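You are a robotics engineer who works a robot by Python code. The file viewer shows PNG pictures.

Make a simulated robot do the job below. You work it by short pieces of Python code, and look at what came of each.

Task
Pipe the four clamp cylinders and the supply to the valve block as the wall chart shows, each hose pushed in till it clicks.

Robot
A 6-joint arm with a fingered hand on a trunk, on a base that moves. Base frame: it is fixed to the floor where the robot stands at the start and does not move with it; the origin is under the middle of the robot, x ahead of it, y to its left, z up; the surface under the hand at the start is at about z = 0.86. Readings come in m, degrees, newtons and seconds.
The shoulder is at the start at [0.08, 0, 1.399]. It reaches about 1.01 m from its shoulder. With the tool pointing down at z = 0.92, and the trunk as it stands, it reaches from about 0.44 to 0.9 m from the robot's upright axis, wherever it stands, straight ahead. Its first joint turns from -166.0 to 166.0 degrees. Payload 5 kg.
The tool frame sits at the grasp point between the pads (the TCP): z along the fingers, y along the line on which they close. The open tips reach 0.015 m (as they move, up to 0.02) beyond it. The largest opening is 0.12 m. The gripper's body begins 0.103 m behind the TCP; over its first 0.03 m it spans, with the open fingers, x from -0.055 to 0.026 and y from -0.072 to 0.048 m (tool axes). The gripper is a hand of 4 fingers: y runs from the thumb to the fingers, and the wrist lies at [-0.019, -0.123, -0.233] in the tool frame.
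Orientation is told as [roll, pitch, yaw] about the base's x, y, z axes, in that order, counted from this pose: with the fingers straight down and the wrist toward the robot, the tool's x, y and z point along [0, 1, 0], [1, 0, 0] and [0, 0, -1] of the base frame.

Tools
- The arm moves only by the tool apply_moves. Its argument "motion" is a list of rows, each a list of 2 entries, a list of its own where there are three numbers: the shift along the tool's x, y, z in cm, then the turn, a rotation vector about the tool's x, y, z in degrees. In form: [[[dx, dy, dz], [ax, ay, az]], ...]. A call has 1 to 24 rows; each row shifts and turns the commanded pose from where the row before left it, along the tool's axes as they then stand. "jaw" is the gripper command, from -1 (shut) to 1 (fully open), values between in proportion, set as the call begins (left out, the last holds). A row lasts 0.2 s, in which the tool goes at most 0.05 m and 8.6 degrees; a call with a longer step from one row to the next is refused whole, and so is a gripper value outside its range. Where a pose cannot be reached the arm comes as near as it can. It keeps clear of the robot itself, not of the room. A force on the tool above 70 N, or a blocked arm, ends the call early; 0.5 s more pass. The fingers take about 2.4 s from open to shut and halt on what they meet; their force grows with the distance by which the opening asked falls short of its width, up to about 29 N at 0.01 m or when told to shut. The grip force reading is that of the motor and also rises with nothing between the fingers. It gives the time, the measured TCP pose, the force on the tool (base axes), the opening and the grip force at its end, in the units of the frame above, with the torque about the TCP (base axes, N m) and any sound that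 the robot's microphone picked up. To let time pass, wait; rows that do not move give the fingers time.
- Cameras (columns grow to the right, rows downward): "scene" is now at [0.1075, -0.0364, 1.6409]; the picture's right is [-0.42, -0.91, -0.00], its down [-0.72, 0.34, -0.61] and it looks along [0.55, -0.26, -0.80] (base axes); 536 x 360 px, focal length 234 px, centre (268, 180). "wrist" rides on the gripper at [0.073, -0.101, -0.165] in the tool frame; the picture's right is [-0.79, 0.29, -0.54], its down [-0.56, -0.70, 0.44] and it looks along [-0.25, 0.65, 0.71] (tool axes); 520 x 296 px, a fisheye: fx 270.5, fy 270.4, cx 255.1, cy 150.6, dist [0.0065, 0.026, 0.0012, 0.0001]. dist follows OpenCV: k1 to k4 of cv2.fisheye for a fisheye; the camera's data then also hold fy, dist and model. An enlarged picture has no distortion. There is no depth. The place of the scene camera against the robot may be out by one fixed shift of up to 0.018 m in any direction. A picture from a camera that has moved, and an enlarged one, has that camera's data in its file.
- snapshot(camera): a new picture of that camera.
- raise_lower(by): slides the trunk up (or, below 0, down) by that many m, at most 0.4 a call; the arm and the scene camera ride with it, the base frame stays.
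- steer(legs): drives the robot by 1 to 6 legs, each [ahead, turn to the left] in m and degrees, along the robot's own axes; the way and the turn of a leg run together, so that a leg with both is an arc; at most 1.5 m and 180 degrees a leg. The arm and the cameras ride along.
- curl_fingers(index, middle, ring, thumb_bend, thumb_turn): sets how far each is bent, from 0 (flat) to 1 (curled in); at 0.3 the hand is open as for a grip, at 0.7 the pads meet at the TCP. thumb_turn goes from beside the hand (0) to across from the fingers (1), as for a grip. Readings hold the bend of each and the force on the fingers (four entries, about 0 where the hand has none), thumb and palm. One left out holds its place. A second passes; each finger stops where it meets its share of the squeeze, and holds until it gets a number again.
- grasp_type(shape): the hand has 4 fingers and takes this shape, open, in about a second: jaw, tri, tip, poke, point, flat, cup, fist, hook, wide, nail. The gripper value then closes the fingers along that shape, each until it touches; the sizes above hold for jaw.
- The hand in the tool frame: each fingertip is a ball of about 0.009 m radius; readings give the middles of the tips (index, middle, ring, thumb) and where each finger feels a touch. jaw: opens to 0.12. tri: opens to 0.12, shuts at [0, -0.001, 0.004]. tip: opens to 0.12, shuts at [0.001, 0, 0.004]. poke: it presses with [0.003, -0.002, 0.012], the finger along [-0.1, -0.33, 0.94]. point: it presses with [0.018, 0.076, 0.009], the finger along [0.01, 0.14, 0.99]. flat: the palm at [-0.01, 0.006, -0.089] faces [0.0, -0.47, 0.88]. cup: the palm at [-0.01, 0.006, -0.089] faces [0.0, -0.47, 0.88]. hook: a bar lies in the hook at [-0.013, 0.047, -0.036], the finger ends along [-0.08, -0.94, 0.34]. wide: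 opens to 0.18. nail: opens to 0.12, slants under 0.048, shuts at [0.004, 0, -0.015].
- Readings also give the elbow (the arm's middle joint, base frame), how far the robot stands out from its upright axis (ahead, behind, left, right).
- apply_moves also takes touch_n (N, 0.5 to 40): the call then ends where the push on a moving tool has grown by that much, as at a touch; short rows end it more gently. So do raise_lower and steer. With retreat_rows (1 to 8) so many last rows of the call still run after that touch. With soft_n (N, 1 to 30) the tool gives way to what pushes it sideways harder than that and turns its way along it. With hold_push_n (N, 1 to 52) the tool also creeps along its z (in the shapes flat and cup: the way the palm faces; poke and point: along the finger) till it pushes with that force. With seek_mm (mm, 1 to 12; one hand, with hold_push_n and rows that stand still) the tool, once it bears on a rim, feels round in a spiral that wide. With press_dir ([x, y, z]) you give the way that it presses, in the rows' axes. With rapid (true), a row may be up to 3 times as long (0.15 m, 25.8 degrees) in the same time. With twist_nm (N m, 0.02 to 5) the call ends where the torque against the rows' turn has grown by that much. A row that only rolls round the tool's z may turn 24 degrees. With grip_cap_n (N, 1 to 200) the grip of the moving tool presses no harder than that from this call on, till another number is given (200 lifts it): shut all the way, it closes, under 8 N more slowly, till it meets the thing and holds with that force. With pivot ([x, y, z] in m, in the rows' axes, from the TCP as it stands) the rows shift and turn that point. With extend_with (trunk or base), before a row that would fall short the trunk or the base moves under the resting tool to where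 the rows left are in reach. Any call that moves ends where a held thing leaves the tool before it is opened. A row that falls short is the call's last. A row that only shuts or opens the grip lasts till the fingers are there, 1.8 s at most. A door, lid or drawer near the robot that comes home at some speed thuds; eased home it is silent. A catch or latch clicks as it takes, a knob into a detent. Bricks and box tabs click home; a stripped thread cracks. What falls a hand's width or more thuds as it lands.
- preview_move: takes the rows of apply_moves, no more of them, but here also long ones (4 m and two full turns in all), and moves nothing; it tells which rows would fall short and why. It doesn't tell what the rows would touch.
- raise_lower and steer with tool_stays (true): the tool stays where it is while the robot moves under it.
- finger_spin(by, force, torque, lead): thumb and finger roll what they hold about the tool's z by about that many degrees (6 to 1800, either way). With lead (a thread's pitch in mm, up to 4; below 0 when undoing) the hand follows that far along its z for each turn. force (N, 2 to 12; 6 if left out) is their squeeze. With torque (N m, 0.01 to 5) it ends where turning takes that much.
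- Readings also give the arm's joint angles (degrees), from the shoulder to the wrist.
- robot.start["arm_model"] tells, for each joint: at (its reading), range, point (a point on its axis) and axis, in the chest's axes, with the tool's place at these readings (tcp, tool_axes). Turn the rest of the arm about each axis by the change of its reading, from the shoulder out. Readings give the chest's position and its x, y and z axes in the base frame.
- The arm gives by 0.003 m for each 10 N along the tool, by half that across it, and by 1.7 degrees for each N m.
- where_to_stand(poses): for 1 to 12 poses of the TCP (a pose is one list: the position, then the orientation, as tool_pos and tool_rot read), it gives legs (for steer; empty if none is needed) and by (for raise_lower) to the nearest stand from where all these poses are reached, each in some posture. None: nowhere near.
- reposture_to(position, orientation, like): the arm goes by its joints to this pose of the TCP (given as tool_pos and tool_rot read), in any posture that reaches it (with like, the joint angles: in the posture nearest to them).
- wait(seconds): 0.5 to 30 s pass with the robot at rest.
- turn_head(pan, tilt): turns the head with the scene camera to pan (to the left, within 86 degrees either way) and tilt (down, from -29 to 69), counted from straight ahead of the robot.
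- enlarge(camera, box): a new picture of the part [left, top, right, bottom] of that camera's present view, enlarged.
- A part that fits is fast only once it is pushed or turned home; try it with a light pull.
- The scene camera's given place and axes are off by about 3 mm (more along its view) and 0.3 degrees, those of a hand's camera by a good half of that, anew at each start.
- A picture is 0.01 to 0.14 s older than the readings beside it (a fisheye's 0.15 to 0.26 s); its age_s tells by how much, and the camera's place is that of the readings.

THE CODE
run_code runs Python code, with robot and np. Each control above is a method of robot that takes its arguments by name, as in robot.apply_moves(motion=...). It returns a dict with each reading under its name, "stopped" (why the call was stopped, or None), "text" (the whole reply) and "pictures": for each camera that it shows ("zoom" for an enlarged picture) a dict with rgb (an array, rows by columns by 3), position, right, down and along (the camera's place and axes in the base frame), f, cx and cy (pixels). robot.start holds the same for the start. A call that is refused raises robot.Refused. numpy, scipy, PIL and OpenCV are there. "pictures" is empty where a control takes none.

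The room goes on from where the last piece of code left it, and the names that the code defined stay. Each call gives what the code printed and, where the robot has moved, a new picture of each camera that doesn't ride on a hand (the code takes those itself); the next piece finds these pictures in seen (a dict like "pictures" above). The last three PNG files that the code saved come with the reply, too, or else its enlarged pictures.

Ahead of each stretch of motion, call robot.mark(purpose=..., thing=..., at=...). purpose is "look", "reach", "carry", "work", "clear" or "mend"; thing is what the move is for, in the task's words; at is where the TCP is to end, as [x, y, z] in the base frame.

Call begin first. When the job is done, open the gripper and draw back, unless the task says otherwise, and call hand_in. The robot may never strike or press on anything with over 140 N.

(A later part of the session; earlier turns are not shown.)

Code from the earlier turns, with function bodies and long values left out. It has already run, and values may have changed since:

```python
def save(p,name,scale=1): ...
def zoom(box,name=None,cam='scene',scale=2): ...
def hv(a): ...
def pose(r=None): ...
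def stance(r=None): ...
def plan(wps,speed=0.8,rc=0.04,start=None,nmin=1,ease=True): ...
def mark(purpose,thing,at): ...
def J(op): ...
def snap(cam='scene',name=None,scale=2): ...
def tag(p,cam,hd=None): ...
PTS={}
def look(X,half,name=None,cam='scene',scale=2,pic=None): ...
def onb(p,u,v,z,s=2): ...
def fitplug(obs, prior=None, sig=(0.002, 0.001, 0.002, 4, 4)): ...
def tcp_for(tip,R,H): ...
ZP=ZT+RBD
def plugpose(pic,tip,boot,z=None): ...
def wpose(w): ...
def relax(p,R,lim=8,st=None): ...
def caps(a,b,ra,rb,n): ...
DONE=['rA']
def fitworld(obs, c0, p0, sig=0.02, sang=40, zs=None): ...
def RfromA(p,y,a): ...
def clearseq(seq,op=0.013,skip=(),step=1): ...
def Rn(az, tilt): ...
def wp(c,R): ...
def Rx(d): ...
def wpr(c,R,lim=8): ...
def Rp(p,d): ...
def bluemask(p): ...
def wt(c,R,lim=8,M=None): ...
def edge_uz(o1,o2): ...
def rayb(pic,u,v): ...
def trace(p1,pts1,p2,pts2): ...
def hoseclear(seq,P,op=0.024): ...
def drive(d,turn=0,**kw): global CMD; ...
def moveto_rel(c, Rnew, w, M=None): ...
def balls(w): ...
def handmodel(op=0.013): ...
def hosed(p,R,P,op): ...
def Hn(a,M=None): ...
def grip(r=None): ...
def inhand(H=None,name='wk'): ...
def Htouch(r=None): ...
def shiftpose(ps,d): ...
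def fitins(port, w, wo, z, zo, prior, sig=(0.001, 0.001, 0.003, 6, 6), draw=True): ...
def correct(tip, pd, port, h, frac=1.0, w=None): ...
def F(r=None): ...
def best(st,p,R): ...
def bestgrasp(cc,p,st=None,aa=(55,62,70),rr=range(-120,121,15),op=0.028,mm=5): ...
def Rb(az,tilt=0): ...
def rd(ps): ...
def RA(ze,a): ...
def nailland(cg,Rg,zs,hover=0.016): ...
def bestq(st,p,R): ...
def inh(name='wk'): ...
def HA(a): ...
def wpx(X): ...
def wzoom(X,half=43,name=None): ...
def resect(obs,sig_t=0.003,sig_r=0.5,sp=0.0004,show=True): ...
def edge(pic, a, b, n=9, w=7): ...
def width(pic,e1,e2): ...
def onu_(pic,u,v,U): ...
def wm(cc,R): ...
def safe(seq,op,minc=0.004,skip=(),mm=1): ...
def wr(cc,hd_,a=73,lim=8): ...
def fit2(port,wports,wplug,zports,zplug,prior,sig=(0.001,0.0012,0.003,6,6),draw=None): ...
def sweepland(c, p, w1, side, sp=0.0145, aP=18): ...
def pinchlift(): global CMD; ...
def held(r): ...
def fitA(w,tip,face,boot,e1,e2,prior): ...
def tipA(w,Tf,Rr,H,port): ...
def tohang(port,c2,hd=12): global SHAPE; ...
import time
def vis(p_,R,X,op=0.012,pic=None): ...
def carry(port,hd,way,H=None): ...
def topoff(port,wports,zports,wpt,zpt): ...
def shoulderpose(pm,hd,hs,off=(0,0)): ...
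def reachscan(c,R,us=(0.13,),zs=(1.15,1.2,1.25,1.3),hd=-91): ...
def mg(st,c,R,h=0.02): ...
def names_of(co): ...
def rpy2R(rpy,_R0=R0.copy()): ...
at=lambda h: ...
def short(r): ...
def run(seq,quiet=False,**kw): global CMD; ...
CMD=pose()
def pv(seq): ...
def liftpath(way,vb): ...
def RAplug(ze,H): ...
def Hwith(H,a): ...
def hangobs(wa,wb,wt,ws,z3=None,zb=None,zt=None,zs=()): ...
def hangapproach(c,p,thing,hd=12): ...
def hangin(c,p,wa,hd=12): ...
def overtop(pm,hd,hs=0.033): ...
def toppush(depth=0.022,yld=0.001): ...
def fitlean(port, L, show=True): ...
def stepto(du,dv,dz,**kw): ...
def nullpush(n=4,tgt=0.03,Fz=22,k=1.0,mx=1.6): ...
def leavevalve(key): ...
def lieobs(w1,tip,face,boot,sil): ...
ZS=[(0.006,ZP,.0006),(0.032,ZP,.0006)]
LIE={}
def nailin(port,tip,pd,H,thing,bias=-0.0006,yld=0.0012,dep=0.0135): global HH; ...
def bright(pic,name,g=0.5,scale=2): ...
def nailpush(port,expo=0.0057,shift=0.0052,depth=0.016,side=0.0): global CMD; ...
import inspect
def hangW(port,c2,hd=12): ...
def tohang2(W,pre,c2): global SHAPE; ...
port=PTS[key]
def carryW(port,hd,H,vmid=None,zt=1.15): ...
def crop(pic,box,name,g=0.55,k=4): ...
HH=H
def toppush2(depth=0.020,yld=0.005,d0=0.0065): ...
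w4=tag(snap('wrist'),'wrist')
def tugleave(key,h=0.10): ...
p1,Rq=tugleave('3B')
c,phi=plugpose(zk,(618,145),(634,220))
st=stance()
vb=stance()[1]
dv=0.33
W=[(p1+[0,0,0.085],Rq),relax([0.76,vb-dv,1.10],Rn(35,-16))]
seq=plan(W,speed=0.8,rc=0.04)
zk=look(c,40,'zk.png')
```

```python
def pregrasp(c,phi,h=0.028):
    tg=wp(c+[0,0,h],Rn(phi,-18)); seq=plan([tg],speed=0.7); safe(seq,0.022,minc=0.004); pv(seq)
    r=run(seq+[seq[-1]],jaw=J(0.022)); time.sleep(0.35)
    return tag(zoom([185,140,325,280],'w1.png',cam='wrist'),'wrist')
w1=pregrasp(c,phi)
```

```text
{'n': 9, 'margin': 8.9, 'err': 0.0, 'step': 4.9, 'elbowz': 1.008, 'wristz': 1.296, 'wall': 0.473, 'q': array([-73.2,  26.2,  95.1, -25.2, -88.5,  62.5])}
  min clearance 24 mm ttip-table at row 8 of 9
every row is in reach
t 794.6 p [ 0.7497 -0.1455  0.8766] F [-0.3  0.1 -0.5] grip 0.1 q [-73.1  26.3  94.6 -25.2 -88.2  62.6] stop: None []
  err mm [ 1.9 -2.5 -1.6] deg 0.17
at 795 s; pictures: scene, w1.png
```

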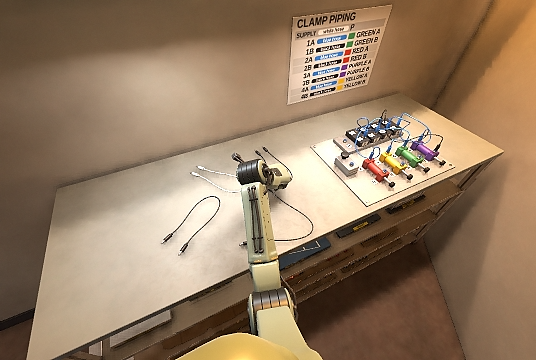

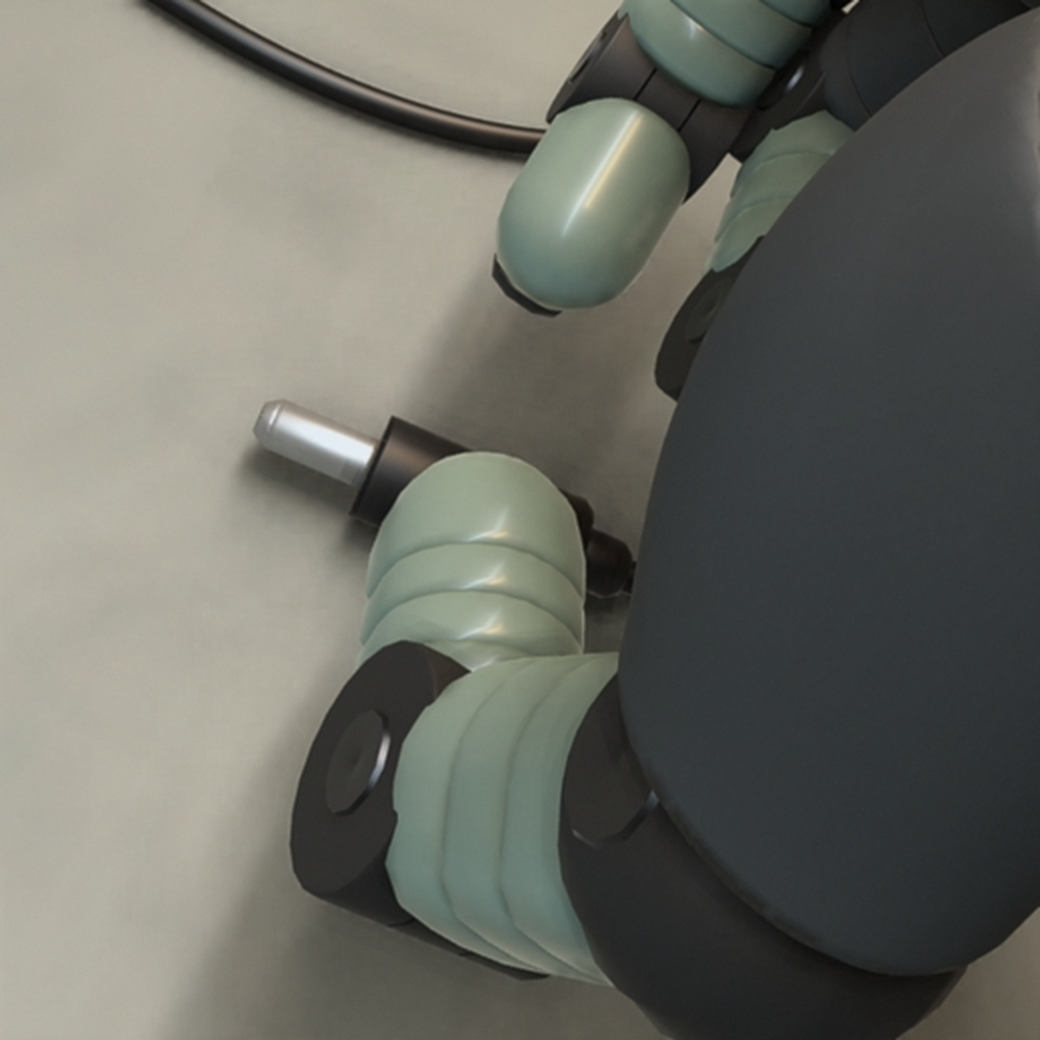

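```python
c,p=fitworld(lieobs(w1,(263,419),(372,466),(626,574),[(400,419),(460,446),(356,517),(376,526),(568,491)]),c,hv(phi),0.01,10,zs=ZS)
r=sweepland(c,p,w1,0)
if True:
    r=pinchlift(); print(held(r))
time.sleep(0.25); wk=inh() ; bright(wk,'wk.png',0.7)
```

```text
C [ 0.7439 -0.146   0.8663] p [ 0.9848  0.1736 -0.0086] az 10.0 el -0.5 sd mm [0.8 0.9 0.4] deg [0.7 1.8] maxres 1.7
  tips [0.0043, 0.0215, -0.0142] [0.0013, -0.0207, -0.0155] ff [0.1, 0.0, 0.1, 0.1, 0.0, 0.0] touch None open 0.0229 grip 0.0 F [-0.9 -0.7  0. ] z 0.8739 0.8741 t 795.6 None []
  tips [0.0043, 0.0215, -0.0142] [0.0032, -0.0209, -0.016] ff [0.0, 0.1, 0.0, 0.0, 1.1, 0.1] touch [None, None, None, [-0.0022, -0.0125, -0.006]] open 0.022 grip 0.1 F [-0.5 -0.2  1.3] z 0.8701 0.8713 t 797.2 stopped in row 5: the force on the tool changed by as much as was asked; the commanded pose now lies on the row's line, as far along as the tool got []
  tips [0.0052, 0.01, -0.0146] [0.0031, -0.015, -0.017] ff [5.3, 0.1, 0.0, 0.0, 7.3, 0.1] touch [[0.0041, 0.0028, -0.0125], None, None, [0.0023, -0.0084, -0.0127]] open 0.0054 grip 6.5 F [0.1 0.3 2.4] z 0.8699 0.8713 t 799.1 None []
  t 800.1 open 3.8 ff 4.3 0.0 4.3 palm 0.0 grip 3.9 | [  5.   10.1 -14. ] d [-1.5 -7.7  0.9] | [  3.1 -15.  -17. ] d [0.8 7.7 2.7]  []
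True
at 800 s; pictures: scene, wk.png
```

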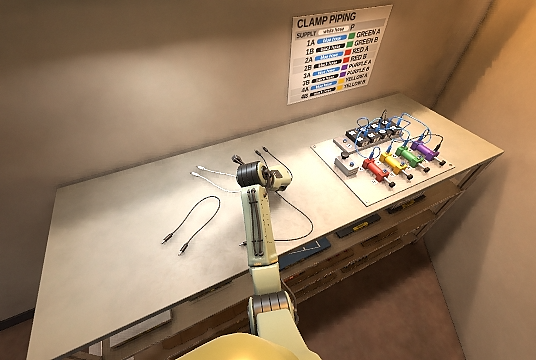

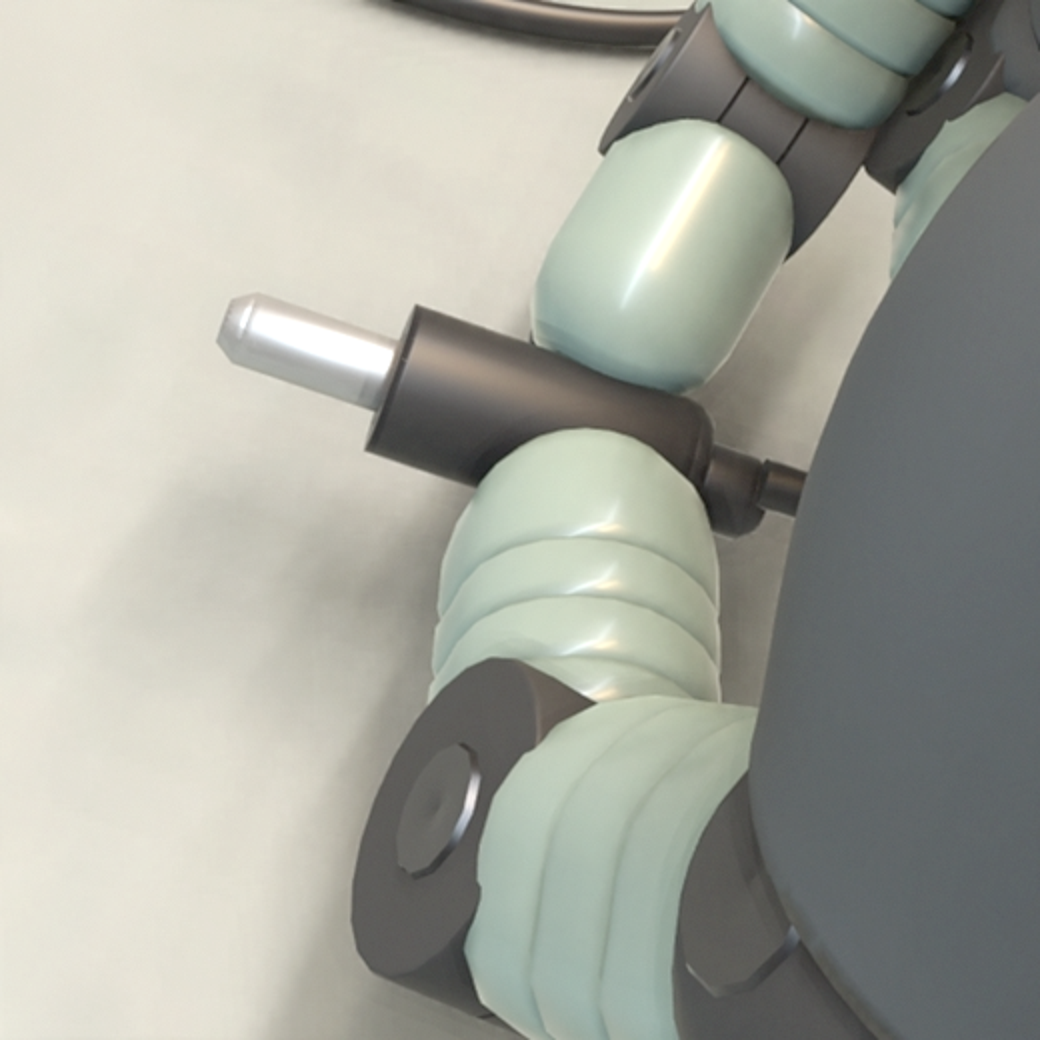

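```python
key='gB'; port=PTS[key]; vb=stance()[1]; thing='black hose to green B'
def liftW(c,phi,vb,u2=None):
    u2=min(c[0],0.76) if u2 is None else u2
    return [wpr([c[0],c[1],0.96],Rn(phi+8,-12)),wpr([(c[0]+u2)/2,c[1]-0.005,1.12],Rn(max(phi+15,40),12)),wpr([u2,c[1]-0.01,1.29],Rn(90,50)),wpr([u2-0.02,min(c[1]-0.02,vb-0.33),1.34],RA(-62,14)),wpr([0.56,vb-0.50,1.34],RA(-55,12)),wpr([0.43,vb-0.52,1.31],RA(-48,10)),wpr([0.41,vb-0.455,1.07],RA(-42,10))]
W=liftW(c,phi,vb); seq=plan(W,speed=0.85,rc=0.05); safe(seq[2:],0.008,minc=0.004); pv(seq)
mark('carry',thing,port+[0,0,0.05])
r=run(seq); grip(r)
if held(r):
    r=drive(vb-(port[1]+0.42)); grip(r)
time.sleep(0.2); wk=inh(); bright(wk,'wk.png',0.7)
```

```text
{'n': 33, 'margin': 8.3, 'err': 0.0, 'step': 19.7, 'elbowz': 1.024, 'wristz': 1.441, 'wall': 0.459, 'q': array([  -6.6,    5.4,  134. ,   76. ,  -88.5, -123.6])}
  min clearance 106 mm palm-shelf at row 13 of 33
every row is in reach
t 808.1 p [ 0.4256 -0.2773  1.0694] F [ 0.9  0.5 -0.7] grip 3.7 q [  -7.1    5.2  133.9   75.8  -88.2 -123.5] stop: None []
  err mm [ 2.1  1.  -1.3] deg 0.24
  t 808.1 open 4.3 ff 4.0 0.1 3.8 palm 0.0 grip 3.7 | [  6.5   9.9 -13.5] d [-1.2 -6.9  0.4] | [  4.  -14.9 -16. ] d [-0.4  7.4  2.5]  []
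  stance [  0.135  -0.335 -89.844   1.3  ] None t 811.5
  t 811.5 open 4.3 ff 3.8 0.1 3.8 palm 0.0 grip 4.1 | [  6.5   9.9 -13.5] d [-2.3 -7.1  1.4] | [  4.  -14.9 -16. ] d [-0.9  6.8  2.9]  []
at 812 s; pictures: scene, wk.png
```

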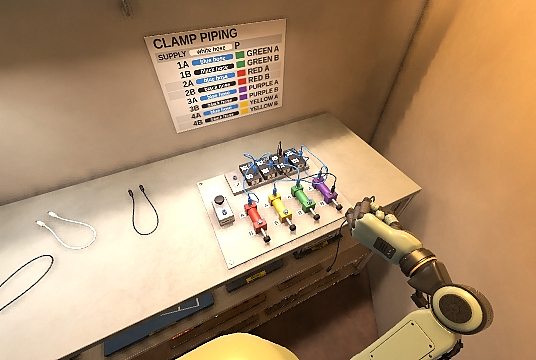

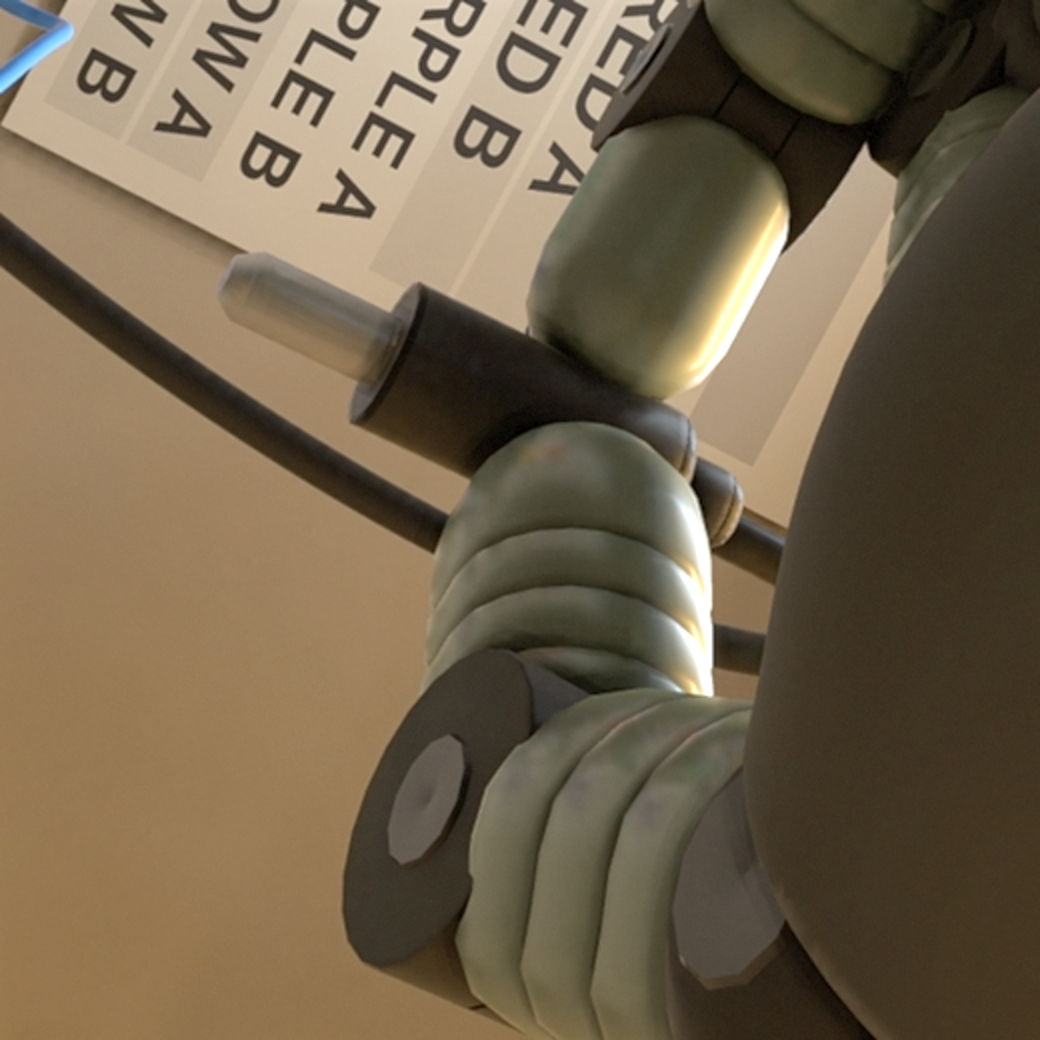

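```python
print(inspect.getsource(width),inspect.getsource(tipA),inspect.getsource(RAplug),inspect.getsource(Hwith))
H=fitA(wk,(232,285),(385,353),(731,512),((428,287),(520,331)),((362,425),(462,472)),HA(7))
```

```text
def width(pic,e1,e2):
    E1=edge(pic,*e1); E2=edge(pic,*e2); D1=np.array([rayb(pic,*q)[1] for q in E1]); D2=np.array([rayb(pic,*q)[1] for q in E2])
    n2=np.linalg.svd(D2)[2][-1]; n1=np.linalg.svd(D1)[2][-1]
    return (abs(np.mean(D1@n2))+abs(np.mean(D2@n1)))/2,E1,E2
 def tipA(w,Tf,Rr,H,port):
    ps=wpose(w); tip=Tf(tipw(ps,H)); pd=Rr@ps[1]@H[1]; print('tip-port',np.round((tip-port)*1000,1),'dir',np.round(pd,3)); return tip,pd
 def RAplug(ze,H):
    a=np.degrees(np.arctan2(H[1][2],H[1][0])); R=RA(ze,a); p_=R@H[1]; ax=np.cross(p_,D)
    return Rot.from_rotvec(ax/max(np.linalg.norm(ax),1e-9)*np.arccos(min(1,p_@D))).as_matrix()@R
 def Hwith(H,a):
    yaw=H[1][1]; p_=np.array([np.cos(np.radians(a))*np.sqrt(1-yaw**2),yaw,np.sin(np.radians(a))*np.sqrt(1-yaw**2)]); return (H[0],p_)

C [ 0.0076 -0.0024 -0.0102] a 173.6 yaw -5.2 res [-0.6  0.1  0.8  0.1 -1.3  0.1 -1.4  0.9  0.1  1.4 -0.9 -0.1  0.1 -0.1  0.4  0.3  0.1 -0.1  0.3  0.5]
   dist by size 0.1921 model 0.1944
at 812 s; pictures: none, as the robot has not moved
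```

```python
def toport(port,H,ze=-45,a=5.5,h=0.018,minc=0.004):
    global w4
    R=RAplug(ze,Hwith(H,a)); tg=(tcp_for(port+[0,0,h],R,H),R)
    W=[wp([0.50,port[1]+0.005,1.025],R),(tg[0]+[-0.012,0,0.012],R),tg]
    seq=plan(W,speed=0.7,rc=0.03); safe(seq,0.008,minc=minc); pv(seq)
    r=run(seq+[seq[-1]]); grip(r); time.sleep(0.3)
    w4=tag(snap('wrist'),'wrist'); return r
r=toport(port,H); save(w4,'w4.png',2); wa=wzoom(port+[0,0,0.028],58,'wa.png'); bright(wa,'wa.png',0.7)
```

```text
{'n': 8, 'margin': 13.3, 'err': 0.0, 'step': 7.7, 'elbowz': 9.0, 'wristz': 1.121, 'wall': 0.289, 'q': array([ -38.1,   -2.2,  117.6,   64.7,  -50.3, -137.3])}
  min clearance 41 mm ttip-gBfit at row 7 of 8
every row is in reach
t 816.2 p [ 0.6021 -0.7613  0.9713] F [ 0.5  0.4 -0.5] grip 3.8 q [ -38.4   -2.3  117.7   64.3  -49.9 -137.2] stop: None []
  err mm [ 0.1 -0.6 -0.9] deg 0.29
  t 816.2 open 3.3 ff 3.4 0.0 3.6 palm 0.0 grip 3.8 | [  5.1   9.8 -13.5] d [ 0.7 -7.1  1.1] | [  4.3 -14.8 -16.4] d [-0.4  6.7  3.5]  []
at 817 s; pictures: scene, w4.png, wa.png
```

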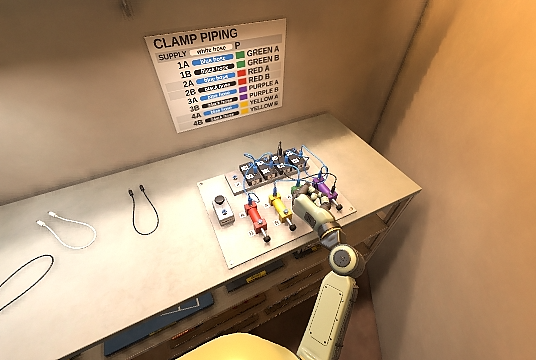

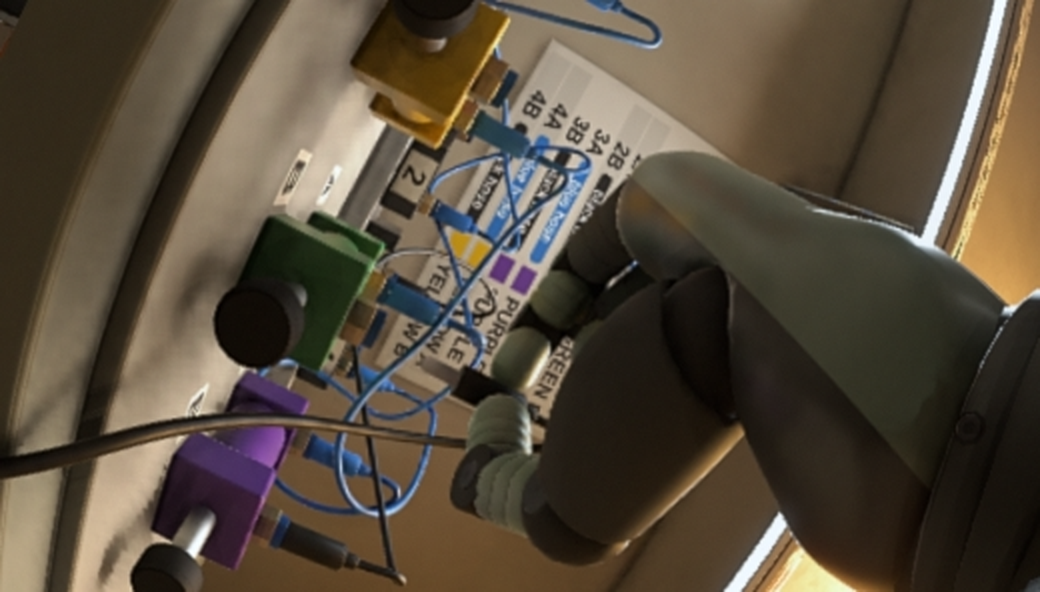

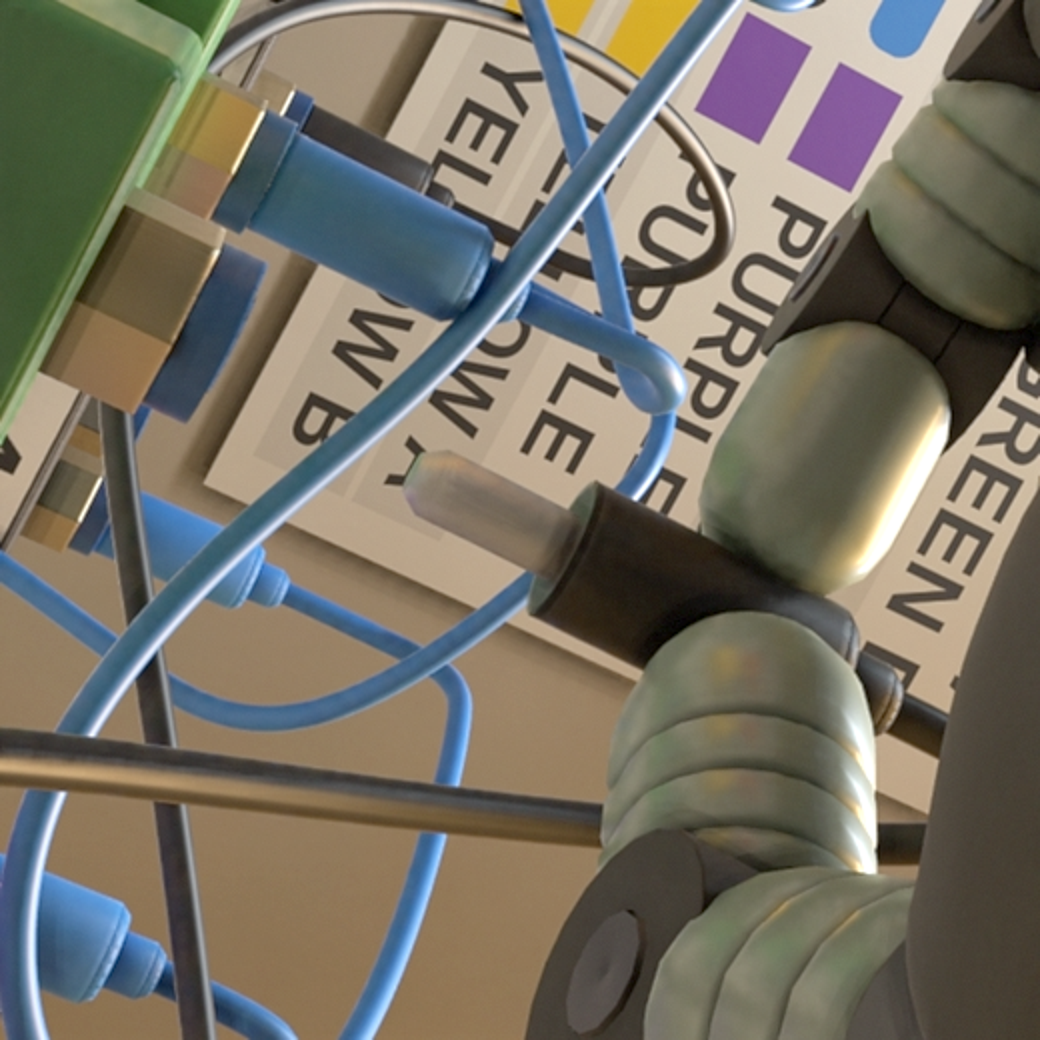

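```python
wb=wzoom(PTS['yB'],25,'wb.png'); bright(wb,'wb.png',0.6,1); wc=wzoom(PTS['pB'],25,'wc.png'); bright(wc,'wc.png',0.6,1); crop(wa,(130,220,330,440),'ca.png',g=0.6)
```

```text
at 818 s; pictures: wb.png, wc.png, ca.png
```

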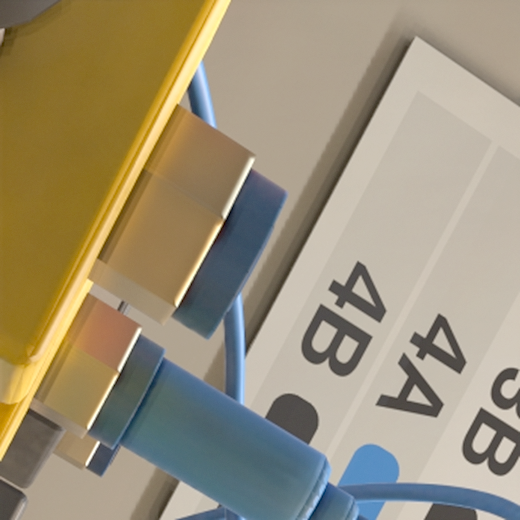

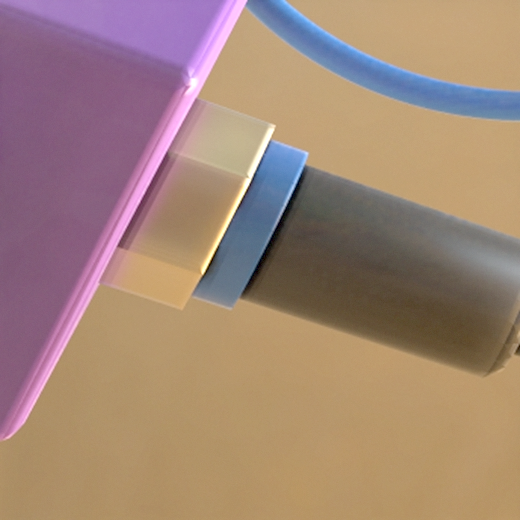

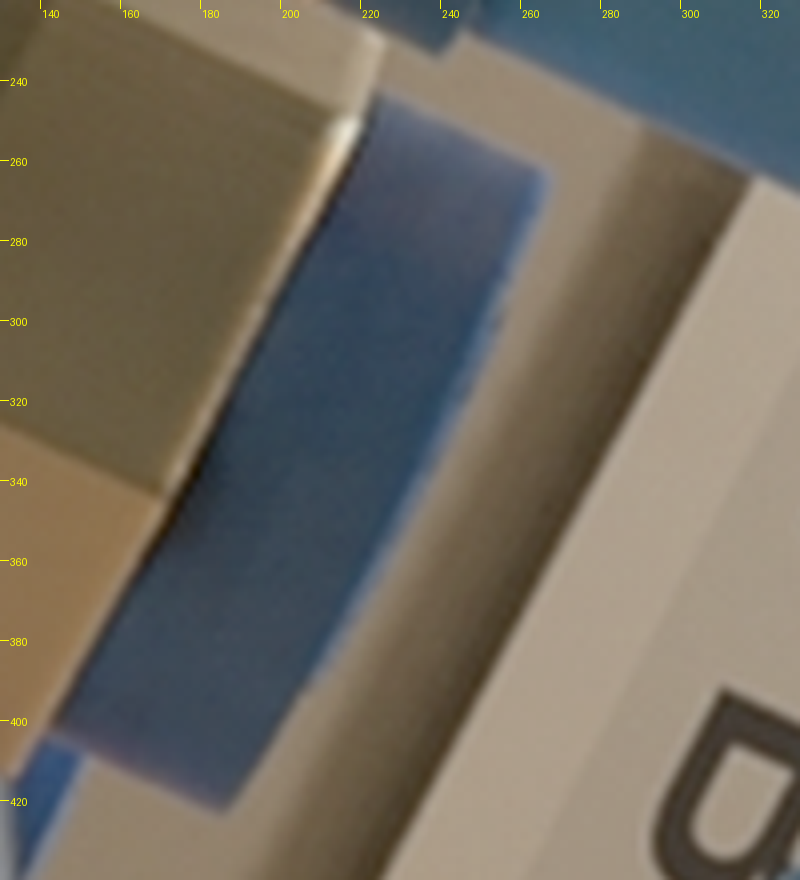

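```python
Tf,Rr=resect([(wa,'gB',226.7,343),(wa,'gA',269,178),(wb,'yB',498,530),(wb,'yA',279,798),(wc,'pB',540,463)])
H=fitA(wa,(414,472),(564,549),(893,703),((607,486),(698,530)),((540,619),(636,668)),H)
tip,pd=tipA(wa,Tf,Rr,H,port)
```

```text
cam shift mm [-0.2  0.5  1.2] sd [0.6 1.  0.9] rot deg [-0.07  0.13 -0.23] res [0.3 0.1 0.5 0.3 0.3]
C [ 0.0079 -0.0027 -0.0102] a 173.6 yaw -4.0 res [-0.  -0.3  0.1 -0.   0.3 -1.  -0.4 -0.   0.3  0.5 -0.2 -0.7 -0.2 -0.2  0.2  0.  -0.2  0.3  0.6  0.8]
   dist by size 0.1924 model 0.1944
tip-port [-0.8 -2.9 18.3] dir [ 0.022  0.005 -1.   ]
at 818 s; pictures: none, as the robot has not moved
```

```python
def near(port,tip,pd,H,h=0.003,frac=1.0):
    global HH,w4
    HH=H; tg=correct(tip,pd,port,h,frac); seq=plan([tg],speed=0.2); safe(seq,0.008,minc=0.003)
    r=run(seq+[seq[-1]]); grip(r); time.sleep(0.35); w4=tag(snap('wrist'),'wrist'); return r
r=near(port,tip,pd,H,frac=0.6); wa=wzoom(port+[0,0,0.02],50,'wa.png'); bright(wa,'wa.png',0.7)
wb=wzoom(PTS['yB'],25,'wb.png'); bright(wb,'wb.png',0.6,1); wc=wzoom(PTS['pB'],25,'wc.png'); bright(wc,'wc.png',0.6,1)
```

```text
{'n': 2, 'margin': 29.7, 'err': 0.0, 'step': 1.0, 'elbowz': 9.0, 'wristz': 0.996, 'wall': 0.421, 'q': array([ -38.7,   -3.1,  116.6,   65. ,  -49.3, -139.1])}
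  min clearance 26 mm ttip-gBfit at row 1 of 2
t 818.8 p [ 0.6044 -0.7589  0.9566] F [-1.1 -0.  -0.1] grip 4.2 q [ -38.9   -3.   116.3   64.9  -48.8 -139.1] stop: None []
  err mm [ 1.2 -1.3 -0.2] deg 0.33
  t 818.8 open 3.6 ff 3.5 0.0 3.7 palm 0.1 grip 4.2 | [  6.5   9.8 -14.3] d [-1.9 -7.3  1.7] | [  3.9 -14.6 -15.5] d [0.6 6.3 2.8]  []
at 819 s; pictures: scene, wa.png, wb.png, wc.png
```

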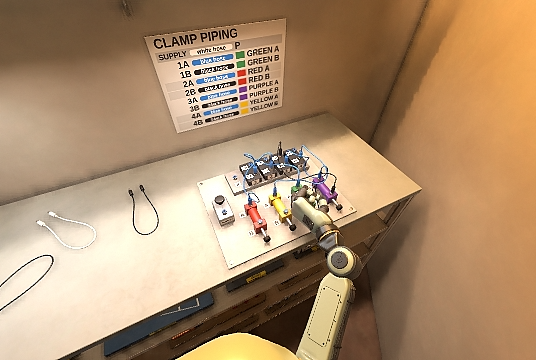

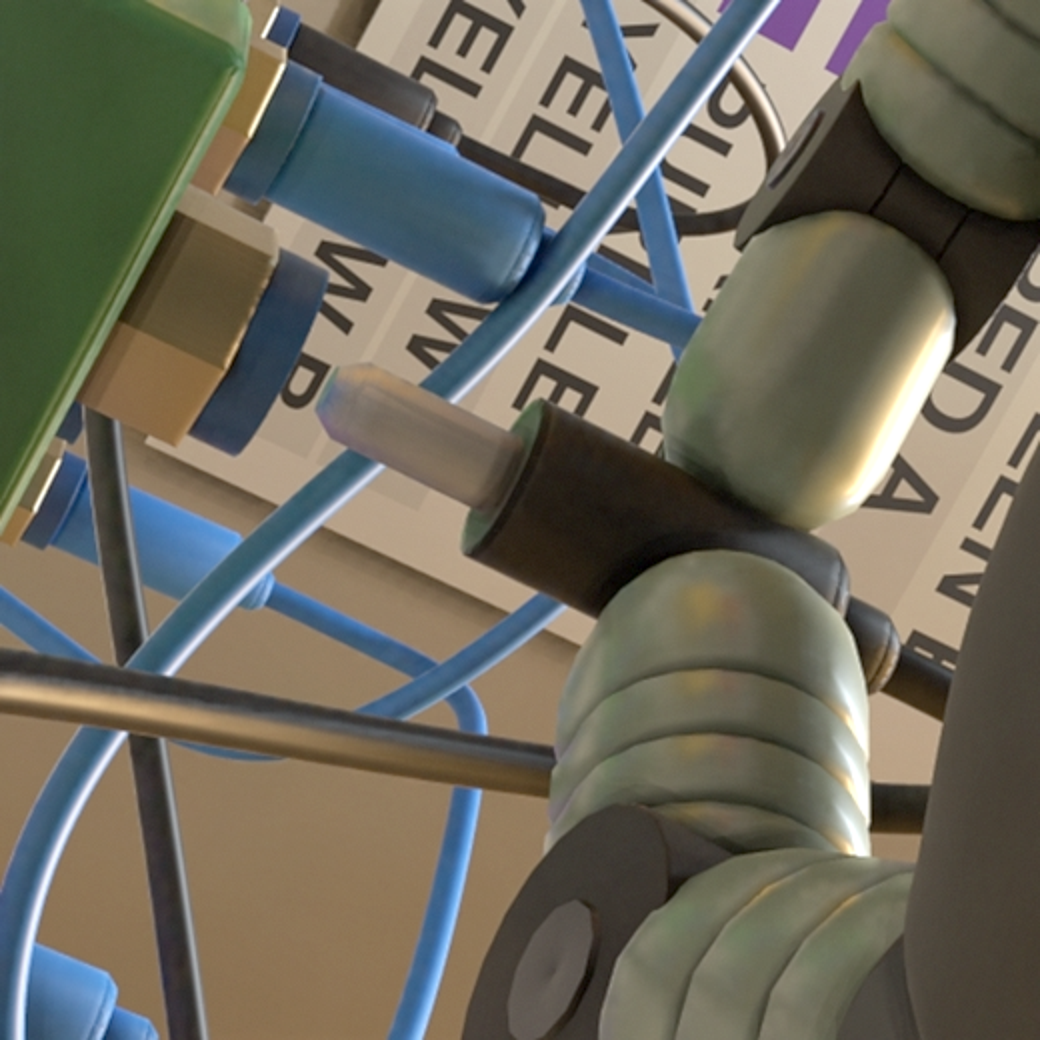

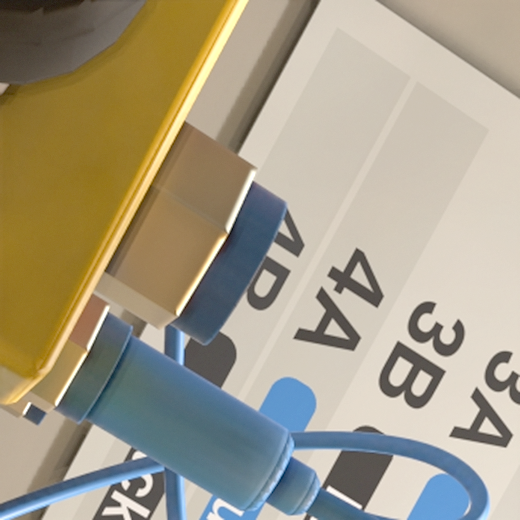

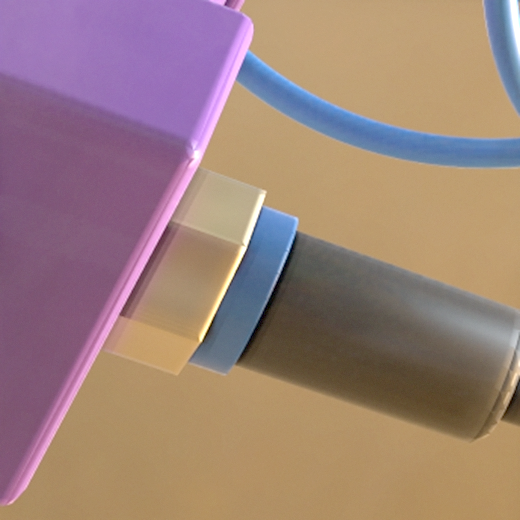

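```python
Tf,Rr=resect([(wa,'gB',282,363),(wa,'gA',289,140),(wb,'yB',497,548),(wb,'yA',209,750),(wc,'pB',523,593)])
H=fitA(wa,(328,388),(505,479),(886,655),((556,405),(655,453)),((476,559),(585,614)),H)
tip,pd=tipA(wa,Tf,Rr,H,port)
if np.linalg.norm((tip-port)[:2])<0.0025:
    r=nailin(port,tip,pd,H,thing); w4=tag(snap('wrist'),'wrist'); wa=wzoom(port+[0,0,0.015],45,'wa.png'); bright(wa,'wa.png',0.7)
```

```text
cam shift mm [-1.1  0.6  0.6] sd [0.6 1.  0.9] rot deg [-0.16  0.1  -0.17] res [0.3 0.1 0.4 0.2 0.2]
C [ 0.0079 -0.0028 -0.0103] a 174.5 yaw -4.8 res [ 0.  -0.1  0.   0.1 -0.2 -1.1 -0.2 -0.1  0.3  0.2 -0.  -0.7 -0.1 -0.3 -0.2  0.1 -0.1  0.3  0.5  0.7]
   dist by size 0.1923 model 0.1940
tip-port [-0.5 -0.1  3.5] dir [-0.009  0.002 -1.   ]
t 821.3 p [ 0.6021 -0.7564  0.9442] F [-0.3  1.   3.1] grip 8.9 q [ -38.9   -3.7  114.7   66.9  -47.9 -141.9] stop: None []
  err mm [0.1 1.1 1.9] deg 0.36
  t 821.3 open 3.7 ff 7.0 0.1 6.8 palm 0.0 grip 8.9 | [  5.    9.7 -13.6] d [-3.8 -7.   5.7] | [  2.4 -14.8 -15.8] d [-2.2  6.8  6. ]  []
[-0.3  1.   3.1] tip depth 0.008912439778086978
at 821 s; pictures: scene, wa.png
```

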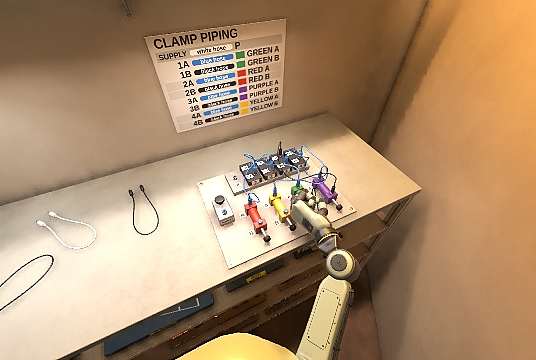

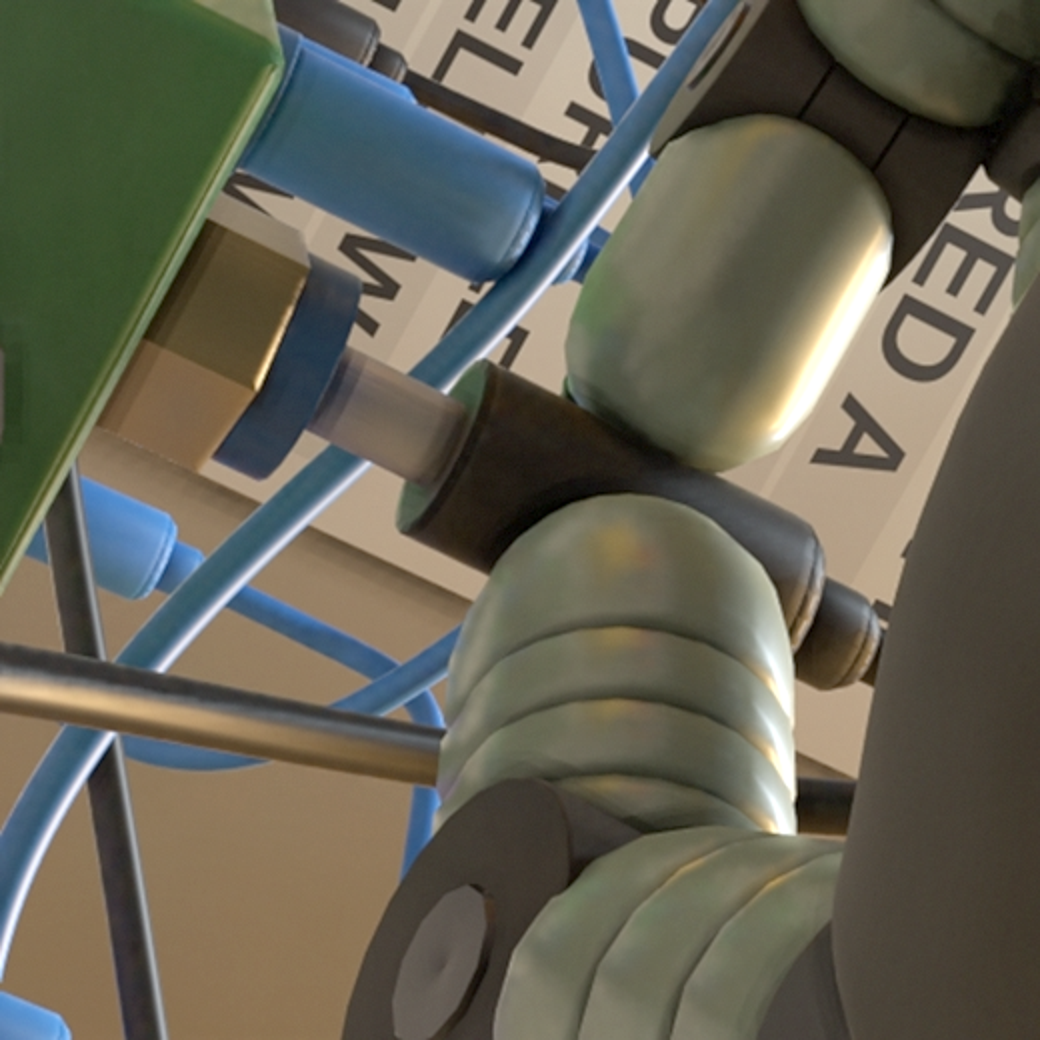

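```python
H2=fitplug([(wa,wpose(wa),'pt',443,447,0.032),(wa,wpose(wa),'pt',866,650,0.0),(wa,wpose(wa),'pt',312,380,0.0415)]+[(wa,wpose(wa),'sil',*q,0.0061) for q in [(495,365),(560,394),(740,480),(795,512),(410,535),(485,572)]],prior=(H[0]-H[1]*0.004,H[1]),sig=(0.002,0.001,0.003,6,4))
tip2,pd2=tipA(wa,Tf,Rr,H2,port)
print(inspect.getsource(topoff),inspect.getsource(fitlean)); print(r['text'][:700])
```

```text
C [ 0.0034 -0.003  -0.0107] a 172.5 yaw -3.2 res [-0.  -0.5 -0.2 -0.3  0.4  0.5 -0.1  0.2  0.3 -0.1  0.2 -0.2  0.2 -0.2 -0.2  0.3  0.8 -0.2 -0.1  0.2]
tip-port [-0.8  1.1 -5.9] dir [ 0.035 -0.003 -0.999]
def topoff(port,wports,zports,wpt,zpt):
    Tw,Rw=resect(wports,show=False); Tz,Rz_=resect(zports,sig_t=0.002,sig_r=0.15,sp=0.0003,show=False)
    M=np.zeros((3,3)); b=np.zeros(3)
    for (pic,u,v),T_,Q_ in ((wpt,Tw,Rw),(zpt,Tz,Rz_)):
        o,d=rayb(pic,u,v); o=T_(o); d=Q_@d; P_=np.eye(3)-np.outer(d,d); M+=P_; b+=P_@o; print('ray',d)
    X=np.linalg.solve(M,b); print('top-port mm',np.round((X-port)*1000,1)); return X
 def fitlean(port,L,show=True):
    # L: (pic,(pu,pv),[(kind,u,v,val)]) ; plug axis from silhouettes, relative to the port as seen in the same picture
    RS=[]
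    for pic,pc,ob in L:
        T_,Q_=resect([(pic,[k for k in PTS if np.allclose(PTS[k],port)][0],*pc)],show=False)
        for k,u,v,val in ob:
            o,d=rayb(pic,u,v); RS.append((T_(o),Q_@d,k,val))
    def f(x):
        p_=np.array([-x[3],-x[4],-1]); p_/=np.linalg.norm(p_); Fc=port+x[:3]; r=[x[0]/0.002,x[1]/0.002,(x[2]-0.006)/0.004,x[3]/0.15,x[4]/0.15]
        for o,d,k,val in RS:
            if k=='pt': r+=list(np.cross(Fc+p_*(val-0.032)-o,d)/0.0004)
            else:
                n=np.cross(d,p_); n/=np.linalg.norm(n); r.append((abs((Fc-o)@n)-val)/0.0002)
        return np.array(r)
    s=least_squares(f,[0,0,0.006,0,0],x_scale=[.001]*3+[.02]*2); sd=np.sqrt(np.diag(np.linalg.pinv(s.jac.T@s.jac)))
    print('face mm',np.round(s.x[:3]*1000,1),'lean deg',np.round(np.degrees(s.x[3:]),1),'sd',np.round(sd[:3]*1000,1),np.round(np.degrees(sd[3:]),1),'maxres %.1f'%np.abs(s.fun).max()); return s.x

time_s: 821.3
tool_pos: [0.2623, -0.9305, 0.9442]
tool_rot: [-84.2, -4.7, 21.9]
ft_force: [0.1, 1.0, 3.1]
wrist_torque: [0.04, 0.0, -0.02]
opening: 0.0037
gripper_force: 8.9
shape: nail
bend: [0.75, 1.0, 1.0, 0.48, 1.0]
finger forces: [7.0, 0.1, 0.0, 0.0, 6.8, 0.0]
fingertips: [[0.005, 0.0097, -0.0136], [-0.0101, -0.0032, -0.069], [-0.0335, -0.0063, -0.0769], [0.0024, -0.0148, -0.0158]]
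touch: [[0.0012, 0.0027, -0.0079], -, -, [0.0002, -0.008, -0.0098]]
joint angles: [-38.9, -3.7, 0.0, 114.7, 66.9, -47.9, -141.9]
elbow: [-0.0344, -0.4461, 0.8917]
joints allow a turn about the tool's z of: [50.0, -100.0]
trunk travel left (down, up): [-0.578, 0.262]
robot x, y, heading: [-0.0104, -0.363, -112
at 821 s; pictures: none, as the robot has not moved
```

```python
def shiftfor(H2):
    R_=pose()[1]; zh=R_[:,2].copy(); zh[2]=0; zh/=np.linalg.norm(zh); yh=np.cross([0,0,1],zh)
    dtop=R_@(H2[0]-H2[1]*0.0125-np.array([0.0047,-0.0016,-0.0154])); dface=R_@(H2[0]+H2[1]*0.023-np.array([0.0047,-0.0016,-0.0154]))
    print('top',dtop@zh,dtop@yh,'port',dface@zh,dface@yh); return (dtop+dface)@zh/2,(dtop+dface)@yh/2
sh,sd_=shiftfor(H2)
r=nailpush(port,expo=0.0088,shift=max(0.0055,sh+0.0004),depth=0.019,side=sd_*0.7); time.sleep(0.3)
w4=tag(snap('wrist'),'wrist'); wa=wzoom(port+[0,0,0.015],45,'wa.png'); bright(wa,'wa.png',0.7)
```

```text
top 0.004460073716136379 -0.0017810115681633723 port 0.005529342422523853 -0.0008748253894394992
  t 822.4 open 21.6 ff 0.1 0.1 0.0 palm 0.1 grip 0.0 | [  4.2  19.  -14.7] | [  3.4 -22.3 -16.9]  []
rise 0.020219213834594685
  t 825.2 open 0.0 ff 4.1 0.0 1.6 palm 0.1 grip 12.3 | [  6.    6.5 -16. ] d [ 3.9 -5.3  2.9] | [  2.9 -11.2 -17. ] d [7.5 3.  2.9]  []
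t 827.0 p [ 0.6042 -0.7605  0.9533] F [ 1.1  2.4 17.2] grip 12.0 q [ -38.8   -2.8  115.1   66.   -48.3 -140.5] stop: None [('heard', 'snap')]
  err mm [-1.1  1.5  7.9] deg 0.46
  t 827.0 open 0.0 ff 14.3 0.0 6.5 palm 0.0 grip 12.0 | [  5.4   7.6 -14.9] d [ 4.8 -7.   3.7] | [  2.  -10.3 -17.9] d [7.1 4.4 8.6]  [('heard', 'snap')]
[ 1.1  2.4 17.2] descended 0.011119213834594688
at 827 s; pictures: scene, wa.png
```

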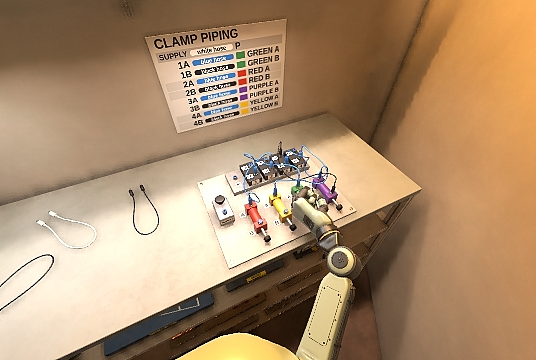

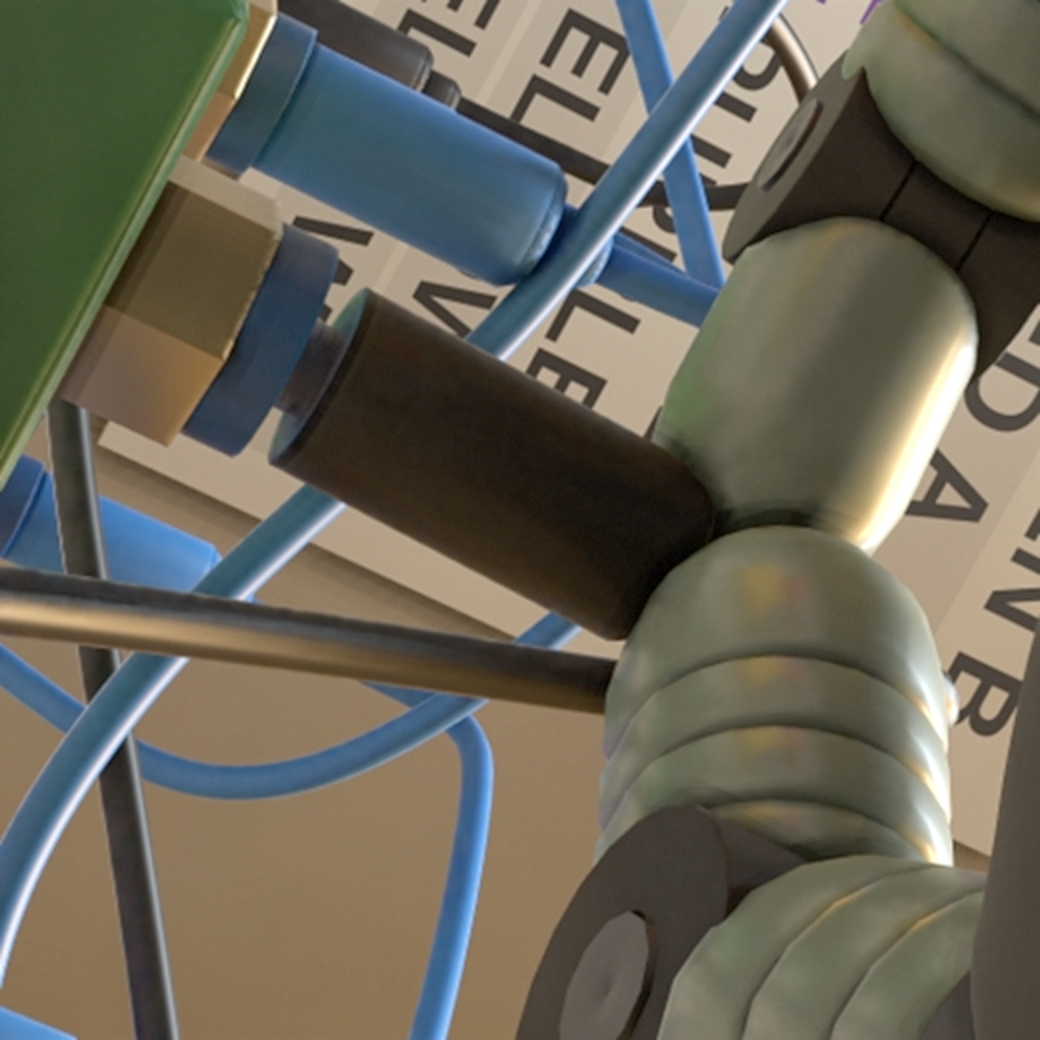

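```python
time.sleep(0.5); w4=tag(snap('wrist'),'wrist'); wa=wzoom(port+[0,0,0.015],45,'wa.png'); bright(wa,'wa.png',0.7); print(wa.get('age_s'))
z1=look(np.array([0.48,-0.80,0.72]),60,'z1.png'); bright(z1,'z1.png',0.6)
```

```text
0.196
at 827 s; pictures: wa.png, z1.png
```

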